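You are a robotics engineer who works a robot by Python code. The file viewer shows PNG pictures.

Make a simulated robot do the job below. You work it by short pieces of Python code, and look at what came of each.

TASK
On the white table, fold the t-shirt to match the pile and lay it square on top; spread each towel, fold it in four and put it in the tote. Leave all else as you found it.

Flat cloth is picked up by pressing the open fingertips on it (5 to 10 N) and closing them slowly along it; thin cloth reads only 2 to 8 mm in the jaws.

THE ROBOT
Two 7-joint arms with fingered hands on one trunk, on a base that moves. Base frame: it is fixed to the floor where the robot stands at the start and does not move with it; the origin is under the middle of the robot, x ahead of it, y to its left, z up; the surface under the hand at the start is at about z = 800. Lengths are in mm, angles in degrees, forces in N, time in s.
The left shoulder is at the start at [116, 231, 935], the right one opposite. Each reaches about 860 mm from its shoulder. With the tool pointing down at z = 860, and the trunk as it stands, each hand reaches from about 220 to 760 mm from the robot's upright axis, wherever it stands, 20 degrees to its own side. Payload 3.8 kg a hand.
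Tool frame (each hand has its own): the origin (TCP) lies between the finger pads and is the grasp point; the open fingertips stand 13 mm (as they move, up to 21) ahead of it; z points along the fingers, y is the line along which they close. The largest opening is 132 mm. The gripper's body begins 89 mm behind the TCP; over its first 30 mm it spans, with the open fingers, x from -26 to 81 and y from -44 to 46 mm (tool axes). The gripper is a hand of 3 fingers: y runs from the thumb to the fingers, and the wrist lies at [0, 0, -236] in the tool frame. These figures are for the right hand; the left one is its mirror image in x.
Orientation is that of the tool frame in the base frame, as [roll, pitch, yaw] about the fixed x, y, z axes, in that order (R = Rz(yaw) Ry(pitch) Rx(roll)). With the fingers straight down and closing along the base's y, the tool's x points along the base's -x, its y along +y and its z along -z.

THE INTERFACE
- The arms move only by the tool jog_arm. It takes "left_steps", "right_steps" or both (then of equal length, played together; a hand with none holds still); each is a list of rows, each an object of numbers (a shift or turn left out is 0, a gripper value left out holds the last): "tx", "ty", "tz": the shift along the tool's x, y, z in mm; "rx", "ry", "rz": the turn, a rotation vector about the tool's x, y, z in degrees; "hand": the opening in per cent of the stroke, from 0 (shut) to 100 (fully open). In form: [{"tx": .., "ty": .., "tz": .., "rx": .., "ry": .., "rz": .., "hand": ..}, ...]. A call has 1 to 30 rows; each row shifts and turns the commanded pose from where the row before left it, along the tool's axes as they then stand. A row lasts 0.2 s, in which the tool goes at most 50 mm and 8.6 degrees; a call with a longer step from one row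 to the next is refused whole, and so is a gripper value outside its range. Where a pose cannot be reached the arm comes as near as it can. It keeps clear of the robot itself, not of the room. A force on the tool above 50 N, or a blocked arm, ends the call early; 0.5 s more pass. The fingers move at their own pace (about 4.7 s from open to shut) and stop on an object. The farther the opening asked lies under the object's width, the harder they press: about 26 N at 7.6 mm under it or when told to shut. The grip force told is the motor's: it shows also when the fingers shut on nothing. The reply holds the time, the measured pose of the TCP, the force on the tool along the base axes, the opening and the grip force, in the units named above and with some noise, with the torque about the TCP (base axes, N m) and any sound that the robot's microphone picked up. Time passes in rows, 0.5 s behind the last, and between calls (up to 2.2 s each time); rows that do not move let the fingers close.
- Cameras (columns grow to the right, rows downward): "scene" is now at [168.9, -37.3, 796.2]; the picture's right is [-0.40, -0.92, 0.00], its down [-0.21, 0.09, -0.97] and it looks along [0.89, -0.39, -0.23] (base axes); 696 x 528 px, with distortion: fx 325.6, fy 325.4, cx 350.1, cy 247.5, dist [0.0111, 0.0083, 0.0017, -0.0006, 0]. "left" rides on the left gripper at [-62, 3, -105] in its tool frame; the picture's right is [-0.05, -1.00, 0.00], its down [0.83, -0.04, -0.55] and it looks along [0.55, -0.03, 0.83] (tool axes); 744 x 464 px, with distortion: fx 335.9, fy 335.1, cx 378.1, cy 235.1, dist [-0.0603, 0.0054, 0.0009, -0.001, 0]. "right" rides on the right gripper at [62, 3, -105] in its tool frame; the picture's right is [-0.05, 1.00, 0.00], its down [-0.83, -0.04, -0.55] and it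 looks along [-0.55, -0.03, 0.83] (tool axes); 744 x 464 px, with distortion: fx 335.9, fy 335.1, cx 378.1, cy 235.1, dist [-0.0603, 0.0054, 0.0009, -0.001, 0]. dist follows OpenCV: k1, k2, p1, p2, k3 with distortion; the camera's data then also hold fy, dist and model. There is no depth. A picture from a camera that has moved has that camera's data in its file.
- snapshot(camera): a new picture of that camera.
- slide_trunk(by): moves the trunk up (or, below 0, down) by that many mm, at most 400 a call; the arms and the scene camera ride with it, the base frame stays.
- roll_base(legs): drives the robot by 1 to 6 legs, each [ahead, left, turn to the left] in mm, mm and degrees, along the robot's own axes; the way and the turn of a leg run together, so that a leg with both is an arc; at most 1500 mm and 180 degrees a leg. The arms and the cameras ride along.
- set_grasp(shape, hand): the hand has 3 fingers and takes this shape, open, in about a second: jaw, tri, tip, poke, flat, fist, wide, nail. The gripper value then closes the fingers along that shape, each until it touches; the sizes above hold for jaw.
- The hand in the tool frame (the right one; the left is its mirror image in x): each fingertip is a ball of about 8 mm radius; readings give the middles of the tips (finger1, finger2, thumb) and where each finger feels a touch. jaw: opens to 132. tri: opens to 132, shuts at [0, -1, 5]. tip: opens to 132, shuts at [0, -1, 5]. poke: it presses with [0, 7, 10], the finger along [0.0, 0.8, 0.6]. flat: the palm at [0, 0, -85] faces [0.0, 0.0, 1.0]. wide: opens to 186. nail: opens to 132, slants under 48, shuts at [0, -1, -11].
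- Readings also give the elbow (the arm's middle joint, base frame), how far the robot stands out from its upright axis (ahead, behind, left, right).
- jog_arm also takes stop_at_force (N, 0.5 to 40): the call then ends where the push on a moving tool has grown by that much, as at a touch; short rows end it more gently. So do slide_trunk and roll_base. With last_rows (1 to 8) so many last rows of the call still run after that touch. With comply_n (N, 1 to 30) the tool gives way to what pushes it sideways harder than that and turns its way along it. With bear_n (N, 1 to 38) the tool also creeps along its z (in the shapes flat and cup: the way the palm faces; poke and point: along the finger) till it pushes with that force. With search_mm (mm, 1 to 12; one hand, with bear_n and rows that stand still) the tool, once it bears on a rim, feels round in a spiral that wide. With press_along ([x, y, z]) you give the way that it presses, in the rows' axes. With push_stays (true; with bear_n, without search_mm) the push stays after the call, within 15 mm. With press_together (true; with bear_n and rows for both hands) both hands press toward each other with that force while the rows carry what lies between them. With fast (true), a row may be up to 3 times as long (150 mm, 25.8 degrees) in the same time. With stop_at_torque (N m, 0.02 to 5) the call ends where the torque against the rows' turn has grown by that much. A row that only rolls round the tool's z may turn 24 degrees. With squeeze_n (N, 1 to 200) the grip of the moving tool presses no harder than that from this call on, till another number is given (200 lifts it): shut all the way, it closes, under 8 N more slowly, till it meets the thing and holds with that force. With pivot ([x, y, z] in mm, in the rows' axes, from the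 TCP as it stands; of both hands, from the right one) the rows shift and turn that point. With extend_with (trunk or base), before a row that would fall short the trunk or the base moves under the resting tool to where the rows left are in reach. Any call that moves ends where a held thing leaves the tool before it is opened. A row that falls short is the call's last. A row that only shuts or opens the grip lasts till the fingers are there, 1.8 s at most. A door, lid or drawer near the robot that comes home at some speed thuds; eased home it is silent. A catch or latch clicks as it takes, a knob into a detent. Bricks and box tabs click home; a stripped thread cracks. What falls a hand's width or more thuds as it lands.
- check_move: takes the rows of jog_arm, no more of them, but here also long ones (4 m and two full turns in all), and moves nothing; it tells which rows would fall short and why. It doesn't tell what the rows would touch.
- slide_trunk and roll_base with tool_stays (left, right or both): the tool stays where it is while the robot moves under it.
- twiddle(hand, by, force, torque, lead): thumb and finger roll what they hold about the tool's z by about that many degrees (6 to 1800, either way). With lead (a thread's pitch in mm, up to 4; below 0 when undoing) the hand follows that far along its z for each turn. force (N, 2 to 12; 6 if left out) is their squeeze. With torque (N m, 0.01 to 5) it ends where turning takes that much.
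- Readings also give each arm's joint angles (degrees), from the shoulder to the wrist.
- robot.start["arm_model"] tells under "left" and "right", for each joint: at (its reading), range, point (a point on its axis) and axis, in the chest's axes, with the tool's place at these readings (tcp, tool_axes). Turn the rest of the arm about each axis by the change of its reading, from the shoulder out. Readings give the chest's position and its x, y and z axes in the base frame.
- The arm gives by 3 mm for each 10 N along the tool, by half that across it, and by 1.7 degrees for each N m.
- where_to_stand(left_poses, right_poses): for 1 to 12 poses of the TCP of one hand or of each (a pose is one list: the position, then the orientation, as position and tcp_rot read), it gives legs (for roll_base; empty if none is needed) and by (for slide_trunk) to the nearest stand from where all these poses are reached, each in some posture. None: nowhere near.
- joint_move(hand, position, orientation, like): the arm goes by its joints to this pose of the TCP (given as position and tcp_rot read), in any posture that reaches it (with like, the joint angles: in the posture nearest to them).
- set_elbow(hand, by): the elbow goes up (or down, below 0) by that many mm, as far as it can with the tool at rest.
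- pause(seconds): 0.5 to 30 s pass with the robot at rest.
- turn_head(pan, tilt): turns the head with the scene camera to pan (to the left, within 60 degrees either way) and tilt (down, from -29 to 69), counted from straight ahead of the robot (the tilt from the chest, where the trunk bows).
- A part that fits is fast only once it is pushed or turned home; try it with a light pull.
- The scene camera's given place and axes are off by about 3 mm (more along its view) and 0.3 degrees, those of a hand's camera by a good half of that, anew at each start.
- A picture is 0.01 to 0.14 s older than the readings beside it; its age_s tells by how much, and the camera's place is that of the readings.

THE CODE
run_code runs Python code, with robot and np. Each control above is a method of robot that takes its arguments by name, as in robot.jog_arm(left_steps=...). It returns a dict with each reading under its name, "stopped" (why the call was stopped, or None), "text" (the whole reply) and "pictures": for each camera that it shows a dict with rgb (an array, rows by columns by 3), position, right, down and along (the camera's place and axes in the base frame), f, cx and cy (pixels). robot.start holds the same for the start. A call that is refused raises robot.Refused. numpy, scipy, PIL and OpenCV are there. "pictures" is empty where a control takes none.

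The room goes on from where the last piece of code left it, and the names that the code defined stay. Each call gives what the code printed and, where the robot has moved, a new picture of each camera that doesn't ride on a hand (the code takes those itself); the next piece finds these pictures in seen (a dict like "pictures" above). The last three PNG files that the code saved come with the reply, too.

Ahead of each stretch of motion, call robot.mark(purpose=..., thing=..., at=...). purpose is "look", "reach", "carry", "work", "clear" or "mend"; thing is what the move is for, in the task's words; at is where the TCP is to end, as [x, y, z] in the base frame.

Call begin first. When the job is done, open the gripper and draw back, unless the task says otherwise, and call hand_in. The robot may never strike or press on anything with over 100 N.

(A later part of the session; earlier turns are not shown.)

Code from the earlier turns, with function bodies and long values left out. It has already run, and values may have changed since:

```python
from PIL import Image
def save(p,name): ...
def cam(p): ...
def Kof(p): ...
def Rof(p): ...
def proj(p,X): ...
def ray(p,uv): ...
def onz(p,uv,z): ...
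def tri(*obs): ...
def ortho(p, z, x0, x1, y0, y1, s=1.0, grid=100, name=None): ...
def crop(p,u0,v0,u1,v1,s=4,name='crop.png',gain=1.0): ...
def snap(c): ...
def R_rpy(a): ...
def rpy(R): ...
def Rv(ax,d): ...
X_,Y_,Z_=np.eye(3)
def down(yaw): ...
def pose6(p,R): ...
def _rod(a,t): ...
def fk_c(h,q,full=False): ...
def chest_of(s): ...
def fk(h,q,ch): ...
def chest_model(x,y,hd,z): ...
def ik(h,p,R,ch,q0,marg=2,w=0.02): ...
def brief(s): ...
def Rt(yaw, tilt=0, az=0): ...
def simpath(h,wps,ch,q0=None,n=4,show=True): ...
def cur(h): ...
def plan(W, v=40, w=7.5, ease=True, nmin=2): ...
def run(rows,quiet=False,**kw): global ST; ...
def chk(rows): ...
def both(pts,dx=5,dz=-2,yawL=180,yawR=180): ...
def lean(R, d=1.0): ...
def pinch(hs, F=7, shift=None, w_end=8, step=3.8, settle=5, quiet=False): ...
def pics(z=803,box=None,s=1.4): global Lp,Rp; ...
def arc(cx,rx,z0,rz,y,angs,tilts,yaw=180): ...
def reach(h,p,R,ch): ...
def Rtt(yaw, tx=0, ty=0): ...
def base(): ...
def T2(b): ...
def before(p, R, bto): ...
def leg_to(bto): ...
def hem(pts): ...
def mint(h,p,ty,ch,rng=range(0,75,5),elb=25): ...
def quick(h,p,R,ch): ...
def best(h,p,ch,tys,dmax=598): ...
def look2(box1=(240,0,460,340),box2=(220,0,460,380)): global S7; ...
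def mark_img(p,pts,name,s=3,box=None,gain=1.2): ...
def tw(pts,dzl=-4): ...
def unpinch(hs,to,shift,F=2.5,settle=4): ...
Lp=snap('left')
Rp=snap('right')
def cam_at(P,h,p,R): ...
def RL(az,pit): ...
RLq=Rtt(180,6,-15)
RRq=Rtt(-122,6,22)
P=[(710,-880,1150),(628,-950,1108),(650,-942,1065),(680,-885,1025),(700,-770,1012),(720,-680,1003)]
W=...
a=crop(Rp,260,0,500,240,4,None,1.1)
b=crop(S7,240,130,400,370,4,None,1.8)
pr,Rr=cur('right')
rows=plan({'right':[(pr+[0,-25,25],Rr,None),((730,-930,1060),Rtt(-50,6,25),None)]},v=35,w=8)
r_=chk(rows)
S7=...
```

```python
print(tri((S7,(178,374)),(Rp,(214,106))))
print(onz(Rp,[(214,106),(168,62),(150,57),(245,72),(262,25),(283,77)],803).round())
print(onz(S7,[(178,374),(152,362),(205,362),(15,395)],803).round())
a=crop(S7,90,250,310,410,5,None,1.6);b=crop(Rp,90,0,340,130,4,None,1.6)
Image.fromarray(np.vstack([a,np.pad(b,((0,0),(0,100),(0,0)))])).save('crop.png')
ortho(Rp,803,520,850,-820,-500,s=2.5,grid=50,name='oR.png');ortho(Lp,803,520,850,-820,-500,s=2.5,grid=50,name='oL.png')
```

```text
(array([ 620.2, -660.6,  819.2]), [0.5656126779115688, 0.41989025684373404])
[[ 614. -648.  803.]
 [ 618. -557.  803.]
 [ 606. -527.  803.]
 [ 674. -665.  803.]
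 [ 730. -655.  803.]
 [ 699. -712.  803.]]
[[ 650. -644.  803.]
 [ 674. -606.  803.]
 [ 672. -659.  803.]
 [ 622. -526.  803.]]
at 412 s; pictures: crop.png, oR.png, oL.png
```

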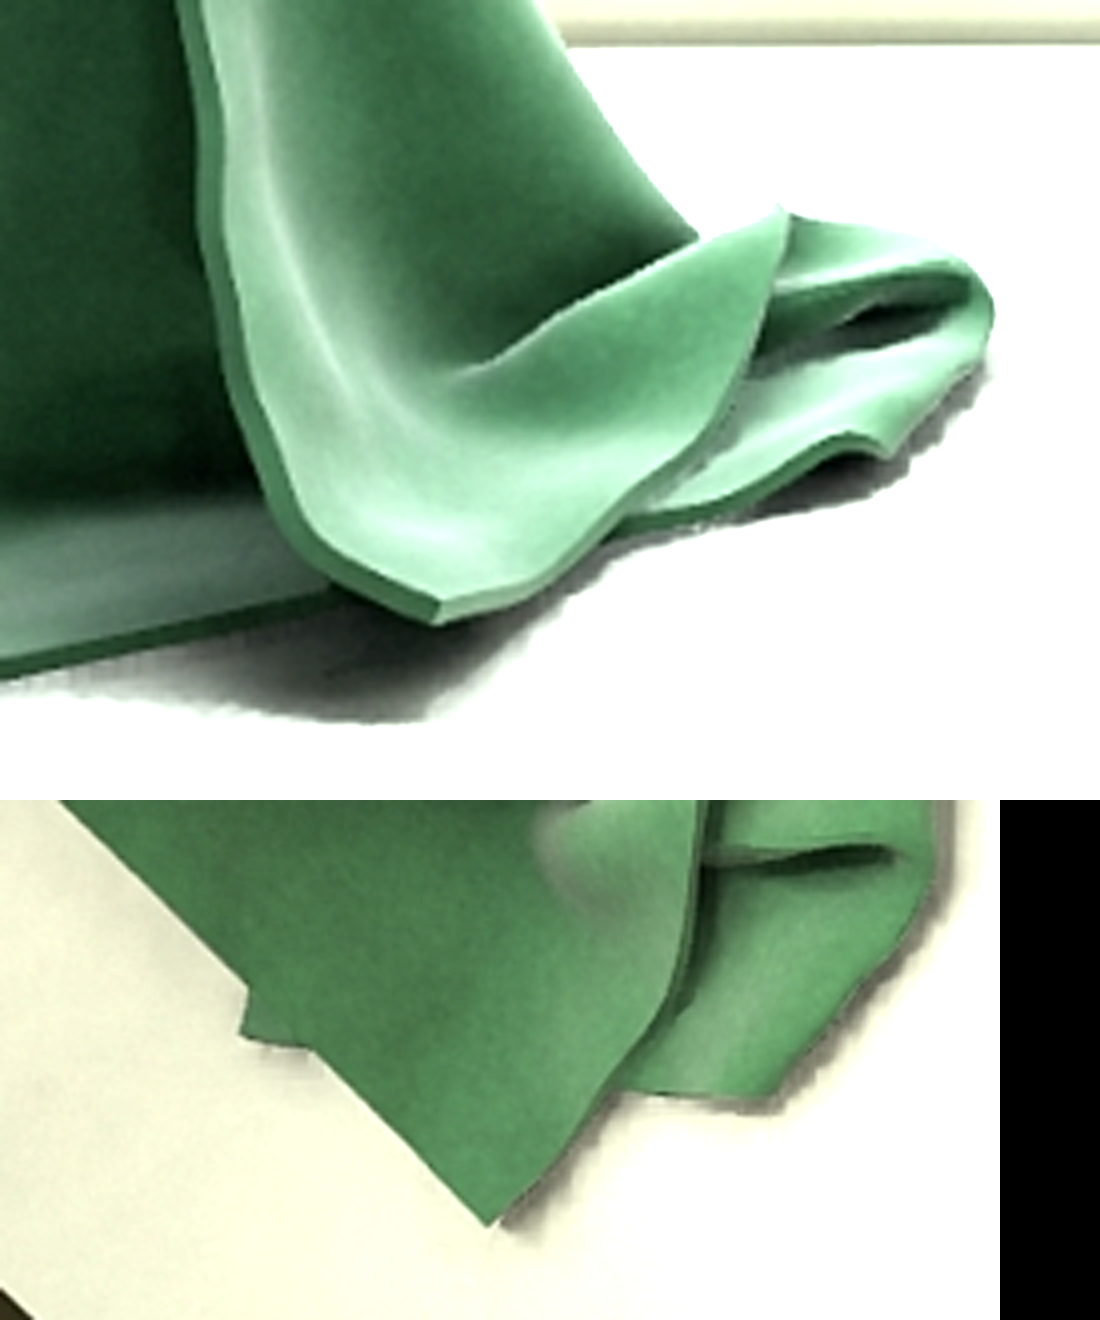

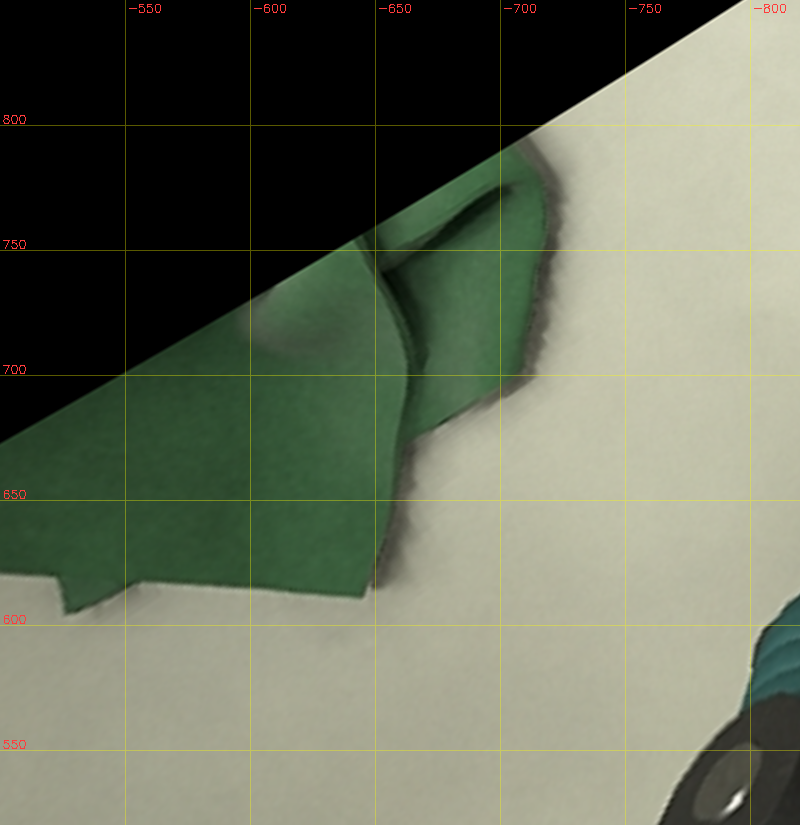

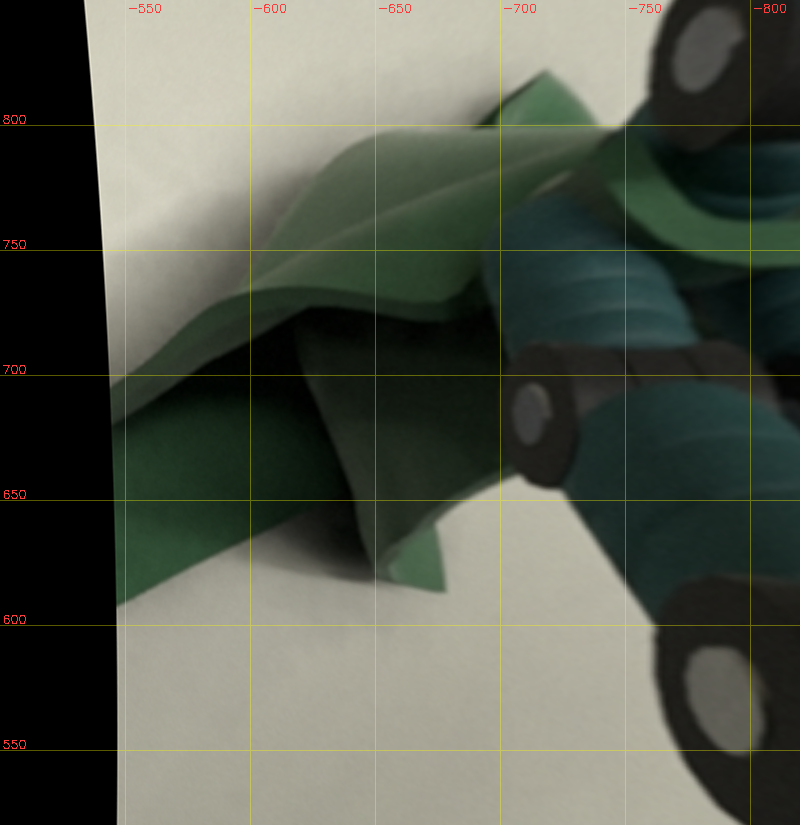

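```python
def RR(az,pit): return Rv(Z_,az-90)@Rv(X_,pit)@Rt(180)
robot.mark(purpose='reach',thing='green towel',at=[690,-850,945])
W={'left':[((745,-600,1075),Rtt(190,8,-14),None),((780,-650,1135),Rtt(205,11,-12),None),((800,-680,1165),Rtt(218,13,-10),None)],
   'right':[((720,-930,1030),Rtt(15,12,30),20),((700,-900,985),Rtt(85,20,42),None),((690,-850,945),RR(55,68),None)]}
rows=plan(W,v=35,w=8.3)
r_=chk(rows)
if 'every row' in r_['text']:
    run(rows)
    pics();S7=snap('scene')
```

```text
26 rows: every row is in reach
left fingertips at the last pose, as now bent (base frame): [[792.0, -673.0, 1156.0], [805.0, -692.0, 1162.0], [806.0, -676.0, 1161.0]]
right fingertips at the last pose, as now bent (base frame): [[672.0, -838.0, 932.0], [676.0, -830.0, 954.0], [711.0, -861.0, 943.0]]
t=417.7 stopped=None base=[177.1, -800.9, -0.2] chest=[214.8, -802.6, 1073.4] bow=26.9
 left: p=[799.4, -679.9, 1165.1] rot=[-176.1, -16.0, -51.4] F=[0.0, -0.7, -0.8] w=0.0 gf=25.9 q=[151.3, 51.9, -96.7, 55.7, -58.7, 92.4, 76.2]
 right: p=[689.9, -850.6, 945.4] rot=[-179.4, 68.1, -124.3] F=[1.3, 1.8, 2.4] w=27.4 gf=0.1 q=[99.4, 82.4, -79.4, 131.9, 25.4, -19.0, -23.7]
left joints allow a turn about the tool's z of: [250.0, -100.0] | right joints allow a turn about the tool's z of: [310.0, -240.0]
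at 420 s; pictures: scene, hands.png
```

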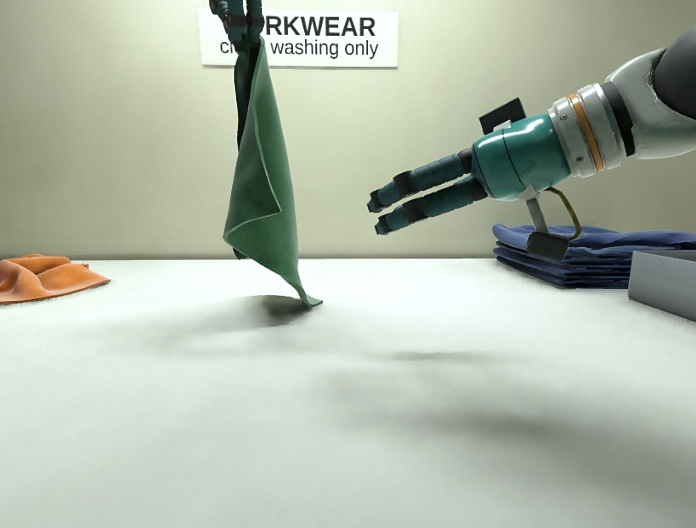

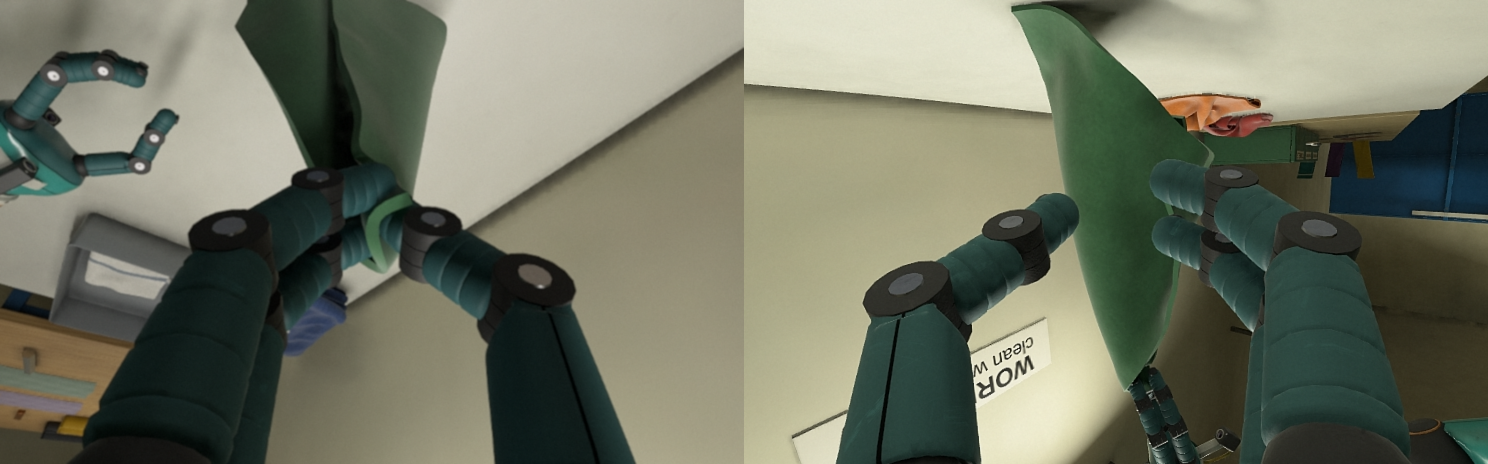

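```python
a=crop(S7,200,20,340,320,4,None,1.7);b=crop(Rp,340,90,500,330,5,None,1.5)
Image.fromarray(np.hstack([a,b])).save('crop.png')
print(Rp['position'],S7['position'])
```

```text
[ 617.5 -947.5  927.2] [ 361.  -803.2  962.3]
at 420 s; pictures: crop.png
```

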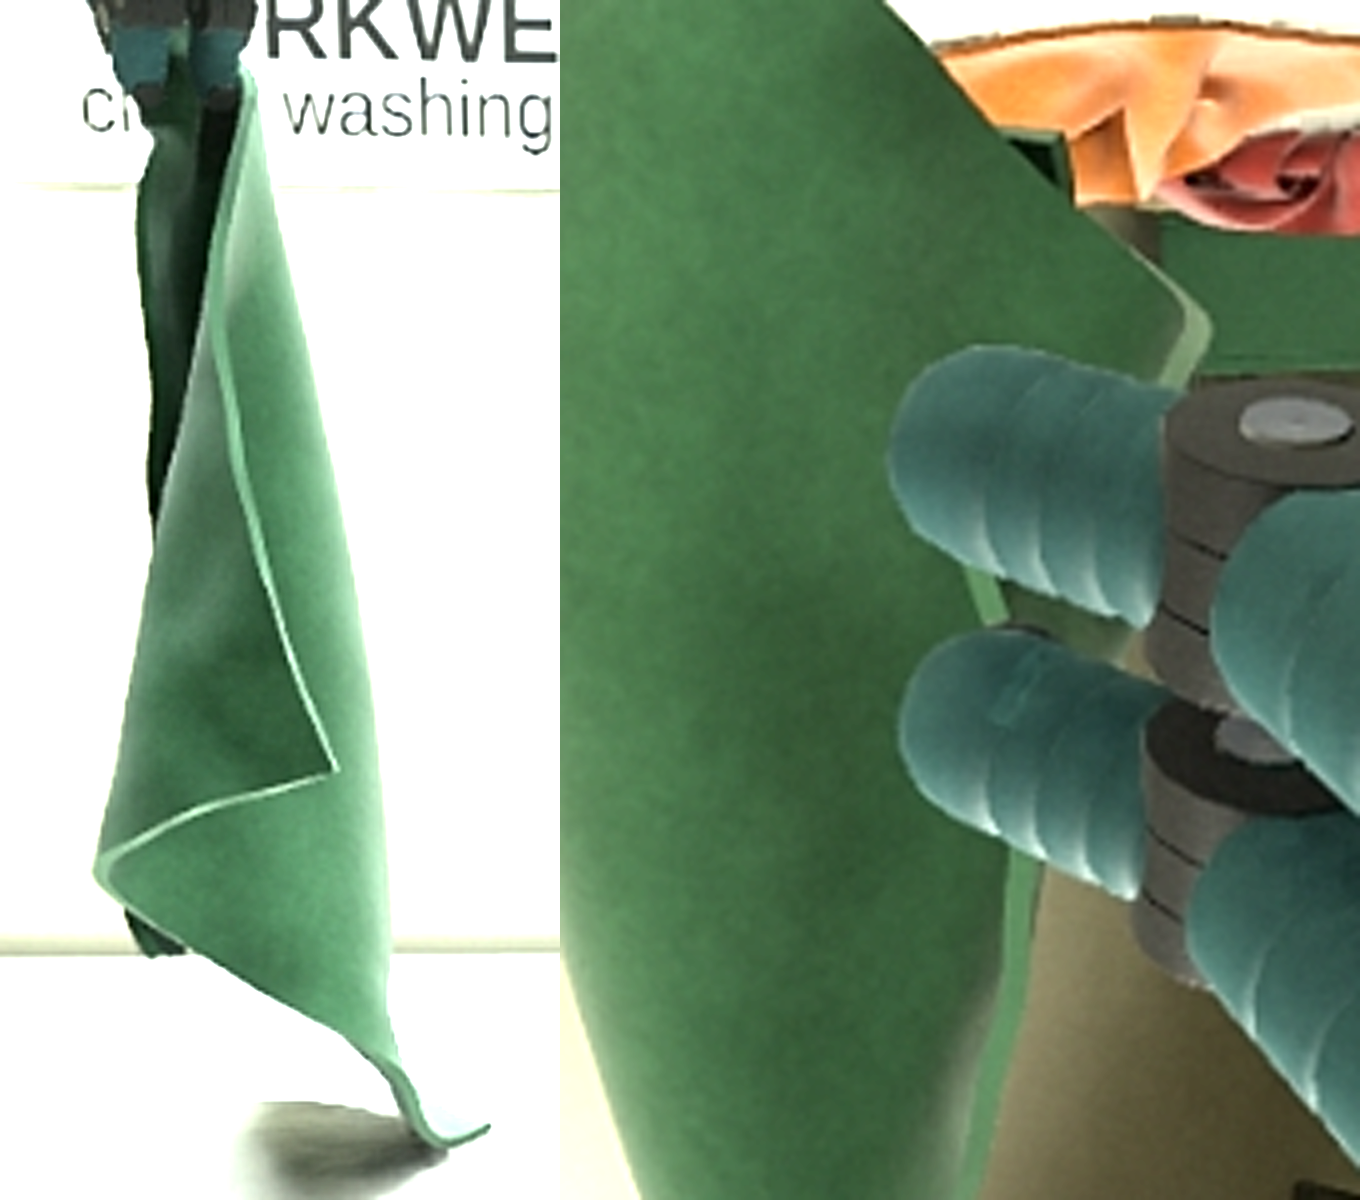

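```python
print(tri((S7,(283,212)),(Rp,(420,199))))
print(tri((S7,(283,212)),(Lp,(236,27))))
print('fold',tri((S7,(224.5,237)),(Rp,(468,156))))
for uv in [(425,209),(433,270),(423,325)]:
    # edge points: nearest match along the scene edge
    best=min(((tri((S7,s_),(Rp,uv))) for s_ in [tuple(np.array(a_)*(1-t)+np.array(b_)*t) for a_,b_ in [((283,212),(270,177)),((270,177),(261,145)),((261,145),(254,103))] for t in np.linspace(0,1,30)]),key=lambda r:sum(r[1]))
    print(uv,best)
```

```text
(array([ 739.5, -728.3,  951.8]), [1.3155760925864297, 2.041653619613322])
(array([ 724.5, -738.5,  953.9]), [7.210891635277092, 10.873339835340767])
fold (array([ 727.6, -664. ,  922.6]), [0.03672118368628439, 0.03018221033635765])
(425, 209) (array([ 737.7, -724.7,  961.2]), [0.062120892843830974, 0.09567424873224893])
(433, 270) (array([ 740.1, -708.3, 1014.3]), [0.0233463660822526, 0.03486796095283064])
(423, 325) (array([ 758. , -694.8, 1074.7]), [0.1307032460830919, 0.13975628708899276])
at 420 s; pictures: none, as the robot has not moved
```

```python
Rg=RR(86,72);G=np.array([737.5,-708.6,967.5])
robot.mark(purpose='reach',thing='green towel',at=G.round().tolist())
Ro=Rp
rows=plan({'right':[(G-Rg[:,2]*85+[-5,0,-8],RR(76,71),None),(G-Rg[:,2]*42,Rg,None)]},v=28,w=7)
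r_=chk(rows)
if 'every row' in r_['text']:
    run(rows)
    pics();S7=snap('scene')
    a=crop(S7,220,120,360,260,6,None,1.7);b=crop(Rp,290,80,470,290,4,None,1.5)
    Image.fromarray(np.hstack([a,b])).save('crop.png')
    print(proj(Rp,[738,-727,951]))
```

```text
6 rows: every row is in reach
right fingertips at the last pose, as now bent (base frame): [[714.0, -746.0, 967.0], [714.0, -738.0, 990.0], [758.0, -746.0, 979.0]]
t=421.2 stopped=None base=[177.1, -801.0, -0.2] chest=[214.9, -802.7, 1073.4] bow=26.9
 left: p=[799.5, -680.2, 1165.2] rot=[-176.1, -16.0, -51.5] F=[0.0, -1.0, -0.9] w=0.0 gf=25.7 q=[151.3, 51.9, -96.7, 55.7, -58.7, 92.4, 76.2]
 right: p=[734.7, -748.3, 980.0] rot=[179.6, 72.0, -94.4] F=[1.1, 1.9, 2.9] w=27.4 gf=0.0 q=[131.5, 58.1, -115.1, 94.5, 31.6, 31.5, -24.2]
right joints allow a turn about the tool's z of: [220.0, -220.0]
[[368.1 135.3]]
at 422 s; pictures: scene, hands.png, crop.png
```

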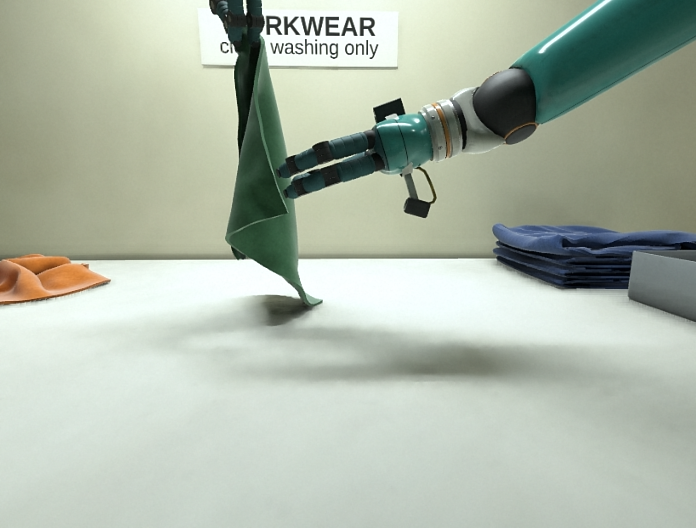

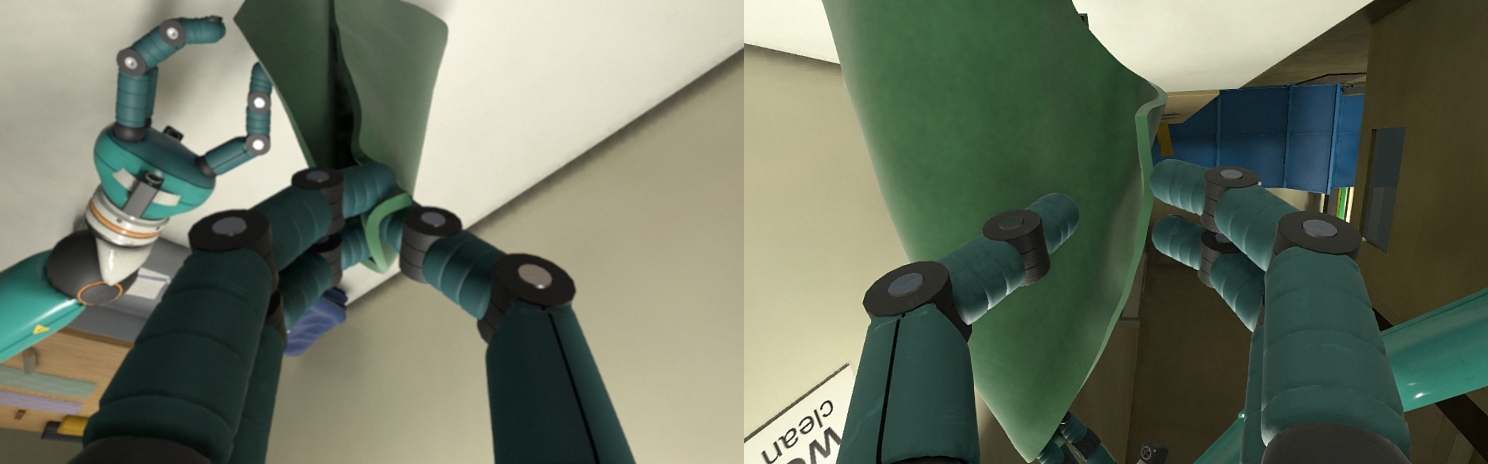

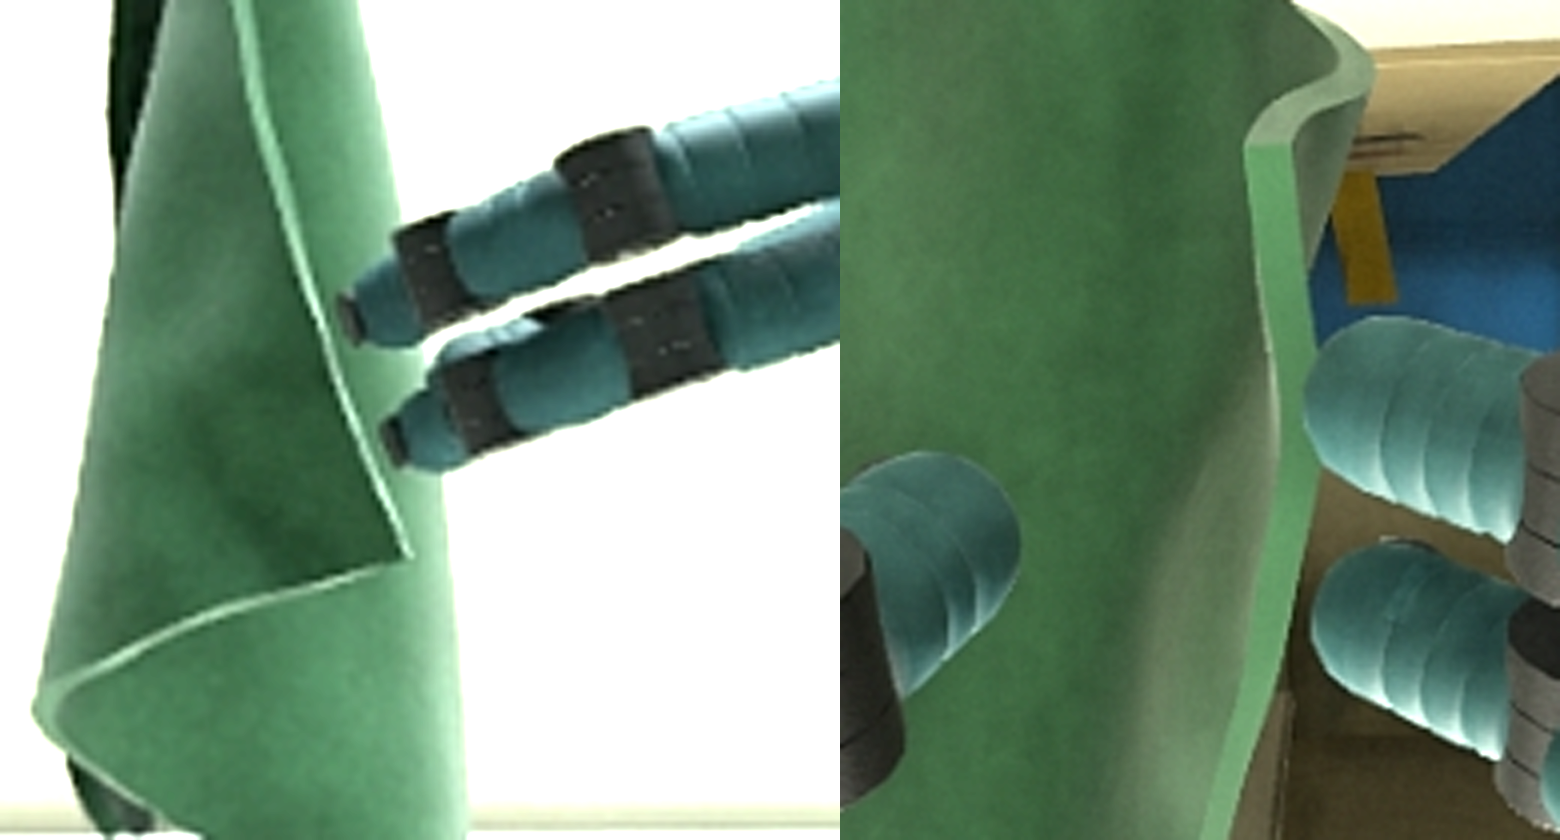

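```python
pr,Rr=cur('right')
c,e=tri((S7,(287.5,212)),(Rp,(396.7,115.8)));ct=Rr.T@(c-pr);print(c.round(1),e,ct.round(1))
print(tri((S7,(287.5,212)),(Rp,(396.7,115.8)),(Lp,(233,18))))
d=ct+np.array([-22,1.5,13])
print(d)
if np.linalg.norm(d)<45:
    a1=np.array([d[0]*.6,d[1]*.8,2]);a2=np.array([d[0]*.4,d[1]*.2,(d[2]-2)*.4]);a3=np.array([0,0,(d[2]-2)*.4]);a4=np.array([0,0,(d[2]-2)*.2])
    run({'right':[dict(zip(('tx','ty','tz'),map(float,a))) for a in (a1,a2,a3,a4)]+[{'hand':0},{},{},{},{}]})
    pics();S7=snap('scene')
    a=crop(S7,220,120,360,260,6,None,1.7);b=crop(Rp,290,80,470,290,4,None,1.5)
    Image.fromarray(np.hstack([a,b])).save('crop.png')
```

```text
[ 726.  -736.   947.7] [2.683835180140179, 8.369070177071471] [27.1  9.5 21.1]
(array([ 723.1, -740.3,  948.7]), [4.107376780362921, 13.00928225406166, 5.679484804646755])
[ 5.1 11.  34.1]
t=425.5 stopped=None base=[177.1, -800.9, -0.2] chest=[214.9, -802.5, 1073.4] bow=26.9
 left: p=[799.5, -679.9, 1165.0] rot=[-176.1, -16.0, -51.5] F=[-0.1, -0.7, -1.0] w=0.0 gf=26.0 q=[151.3, 51.9, -96.7, 55.8, -58.7, 92.4, 76.2]
 right: p=[725.9, -716.5, 964.8] rot=[179.6, 71.9, -94.5] F=[1.1, 2.0, 3.1] w=0.0 gf=25.7 q=[128.5, 54.7, -111.3, 95.2, 32.8, 26.4, -26.2]
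right joints allow a turn about the tool's z of: [220.0, -220.0]
at 426 s; pictures: scene, hands.png, crop.png
```

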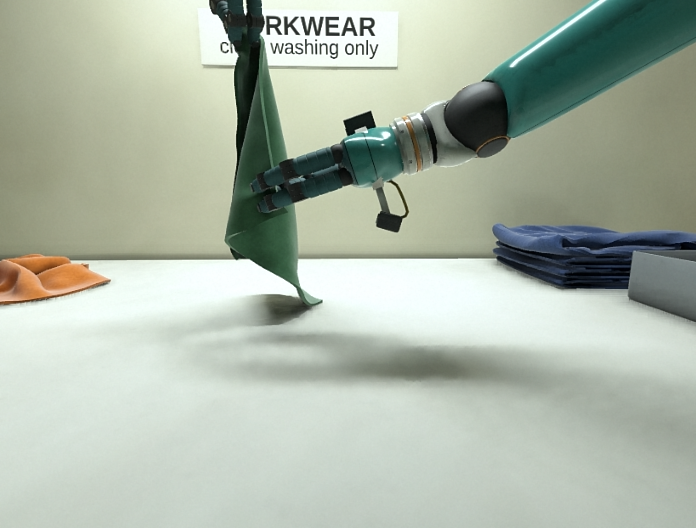

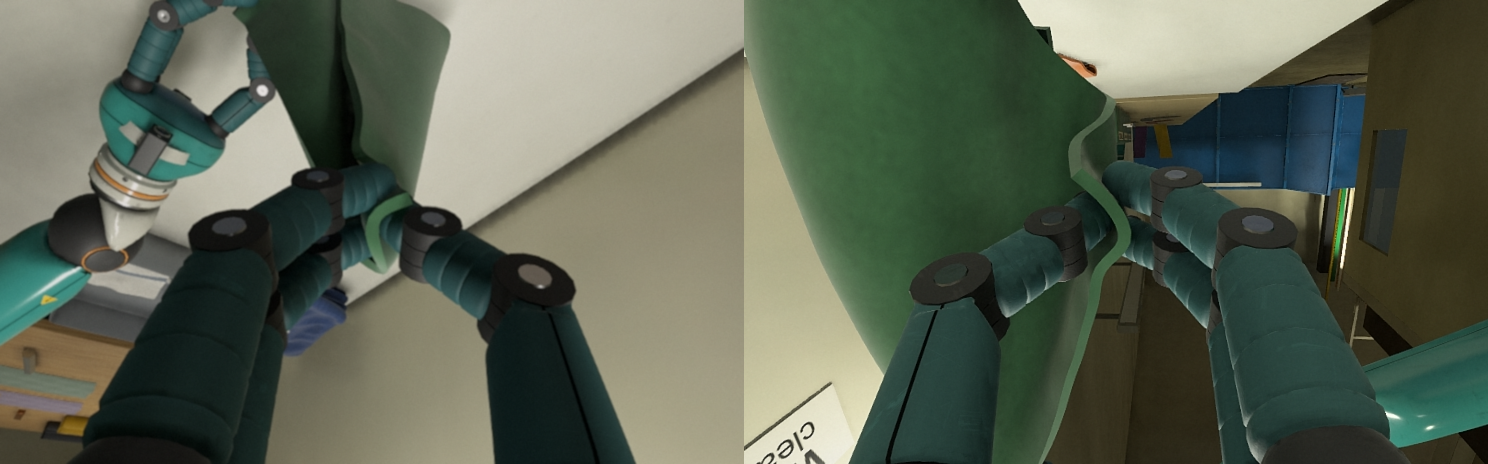

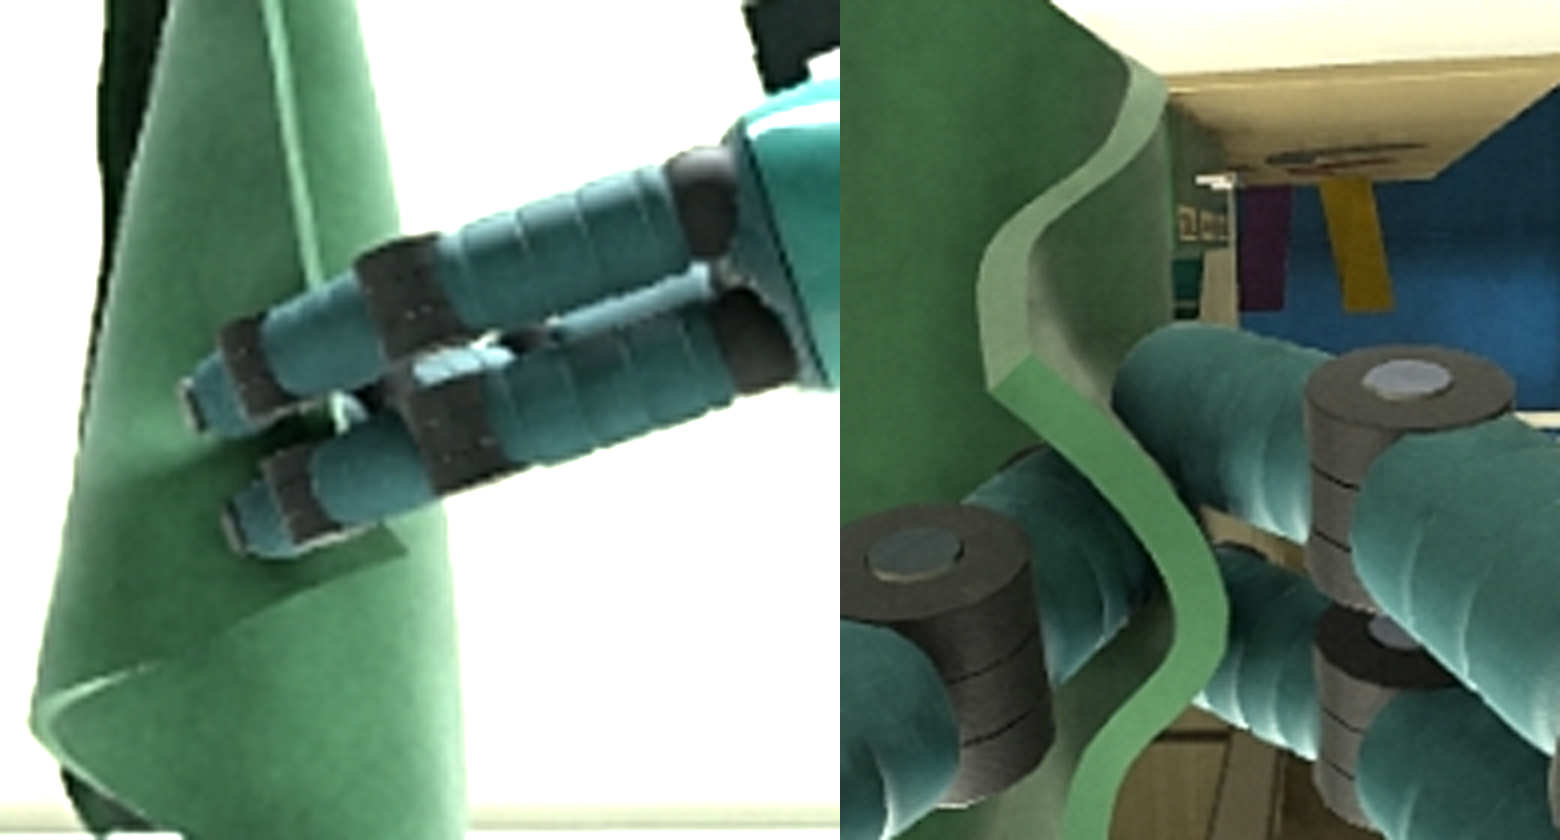

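```python
robot.mark(purpose='work',thing='green towel',at=[870,-921,1125])
W={'left':[((805,-680,1165),Rtt(208,14,-10),None),((830,-680,1155),Rtt(192,17,-9),None),((870,-679,1125),Rtt(180,20,-8),None)],
   'right':[((745,-790,990),Rv(Y_,-5)@RR(88,55),None),((800,-880,1060),Rtt(179,13,30),None),((870,-921,1125),Rtt(180,20,8),None)]}
rows=plan(W,v=30,w=7)
r_=chk(rows)
if 'every row' in r_['text']:
    run(rows)
    pics();S7=snap('scene')
```

```text
12 rows: every row is in reach
left fingertips at the last pose, as now bent (base frame): [[870.0, -668.0, 1118.0], [869.0, -691.0, 1120.0], [877.0, -679.0, 1123.0]]
right fingertips at the last pose, as now bent (base frame): [[869.0, -933.0, 1116.0], [869.0, -909.0, 1119.0], [879.0, -922.0, 1123.0]]
t=428.4 stopped=None base=[177.1, -800.9, -0.2] chest=[214.7, -802.6, 1073.8] bow=26.8
 left: p=[870.4, -678.6, 1125.6] rot=[-159.8, -8.1, -90.0] F=[0.2, -0.9, -0.6] w=0.0 gf=26.2 q=[145.0, 46.3, -96.2, 47.5, -66.3, 84.0, 33.5]
 right: p=[870.2, -921.4, 1124.2] rot=[-160.1, 8.5, -90.0] F=[1.1, 1.2, 0.5] w=0.0 gf=26.3 q=[152.1, 42.5, -117.3, 45.5, -47.4, 77.6, 28.5]
left joints allow a turn about the tool's z of: [200.0, -140.0] | right joints allow a turn about the tool's z of: [150.0, -200.0]
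at 430 s; pictures: scene, hands.png
```

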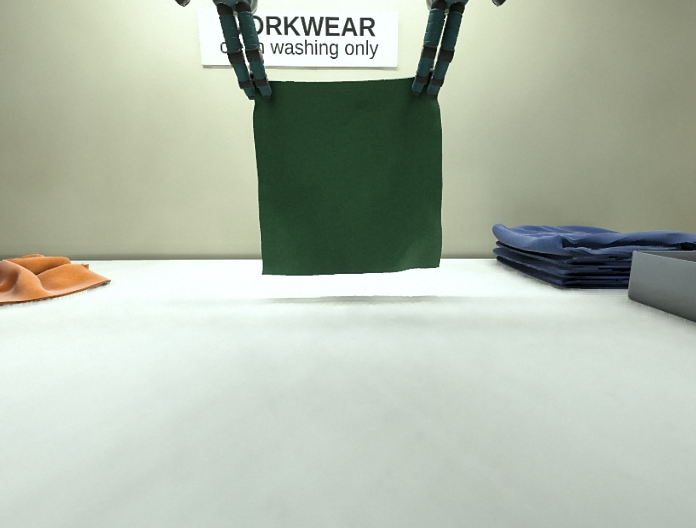

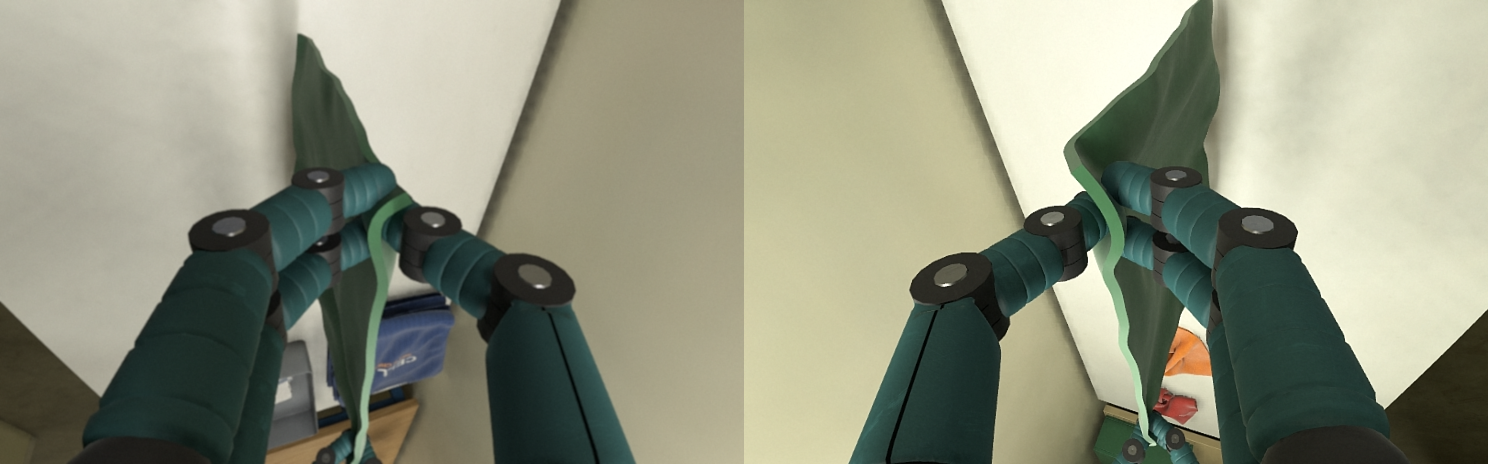

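```python
robot.mark(purpose='work',thing='green towel',at=[588,-922,828])
P=[(868,1090,20),(825,1064,20),(765,1025,20),(705,970,20),(645,905,20),(606,855,20),(588,828,20)]
W={'left':[((x,-677,z),Rtt(180,t,-6),None) for x,z,t in P],'right':[((x,-923,z),Rtt(180,t,6),None) for x,z,t in P]}
rows=plan(W,v=26,w=7)
r_=chk(rows)
if 'every row' in r_['text']:
    run(rows)
    pics(803,(520,950,-1020,-580),1.6);S7=snap('scene')
```

```text
18 rows: every row is in reach
left fingertips at the last pose, as now bent (base frame): [[587.0, -665.0, 821.0], [586.0, -690.0, 821.0], [594.0, -677.0, 826.0]]
right fingertips at the last pose, as now bent (base frame): [[588.0, -937.0, 820.0], [587.0, -913.0, 822.0], [598.0, -925.0, 827.0]]
t=435.0 stopped=None base=[177.1, -800.9, -0.2] chest=[214.9, -802.5, 1073.3] bow=26.9
 left: p=[586.3, -676.8, 828.6] rot=[-160.3, -5.8, -89.8] F=[-0.1, -0.8, -0.5] w=0.0 gf=26.1 q=[133.3, 67.7, -112.0, 141.5, -115.1, 60.2, 110.4]
 right: p=[588.4, -924.7, 827.8] rot=[-159.8, 5.7, -89.7] F=[1.4, 0.9, 1.0] w=0.0 gf=25.8 q=[138.6, 64.5, -118.1, 140.6, -116.0, 55.8, 112.6]
left joints allow a turn about the tool's z of: [300.0, -70.0] | right joints allow a turn about the tool's z of: [60.0, -300.0]
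at 435 s; pictures: scene, hands.png, oL.png, oR.png
```

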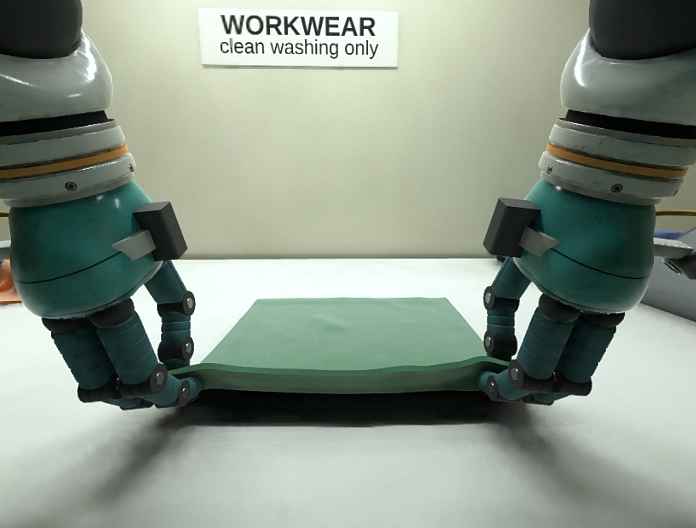

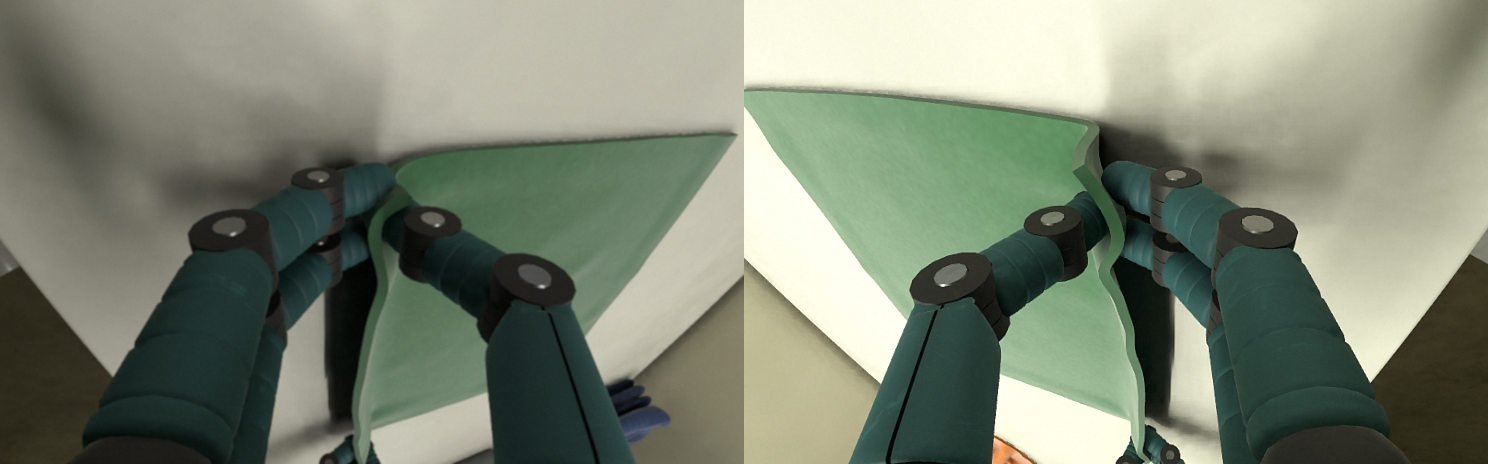

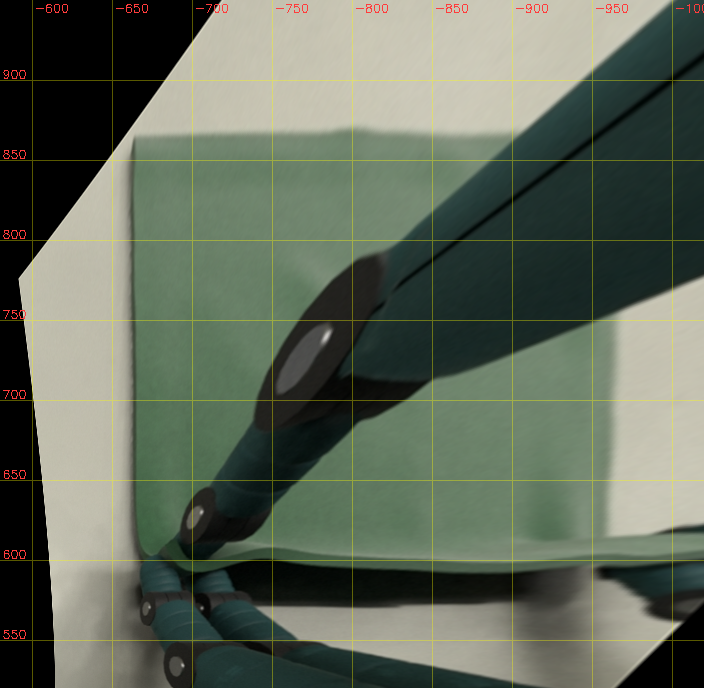

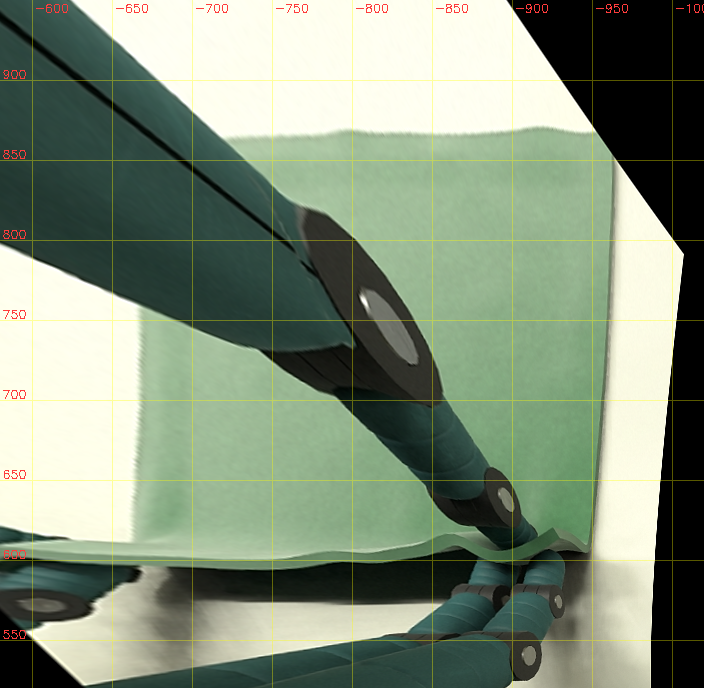

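```python
robot.mark(purpose='work',thing='green towel',at=[836,-930,826])
P=[(604,858,18,0),(645,892,14,1),(705,903,8,2),(770,878,3,4),(818,845,0,5),(837,826,0,6)]
W={'left':[((x+1,-676-d,z),Rtt(180,t,-4),None) for x,z,t,d in P],'right':[((x-1,-924-d,z),Rtt(180,t,4),None) for x,z,t,d in P]}
rows=plan(W,v=24,w=7)
r_=chk(rows)
if 'every row' in r_['text']:
    run(rows)
    pics(806,(650,950,-1020,-600),2);S7=snap('scene')
```

```text
14 rows: every row is in reach
left fingertips at the last pose, as now bent (base frame): [[837.0, -671.0, 820.0], [835.0, -695.0, 820.0], [845.0, -683.0, 822.0]]
right fingertips at the last pose, as now bent (base frame): [[833.0, -943.0, 818.0], [832.0, -919.0, 820.0], [844.0, -931.0, 821.0]]
t=438.4 stopped=None base=[177.0, -800.9, -0.2] chest=[214.6, -802.3, 1074.4] bow=26.8
 left: p=[838.8, -683.3, 826.1] rot=[-179.6, -4.3, -90.0] F=[0.0, -1.9, 0.5] w=0.0 gf=25.5 q=[121.1, 39.8, -101.8, 52.1, -63.8, 73.7, 33.5]
 right: p=[835.9, -931.0, 825.4] rot=[-179.9, 4.2, -90.2] F=[0.8, 2.3, 0.6] w=0.0 gf=26.1 q=[122.4, 39.9, -105.4, 52.4, -60.7, 72.6, 32.3]
left joints allow a turn about the tool's z of: [200.0, -150.0] | right joints allow a turn about the tool's z of: [150.0, -200.0]
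at 438 s; pictures: scene, hands.png, oL.png, oR.png
```

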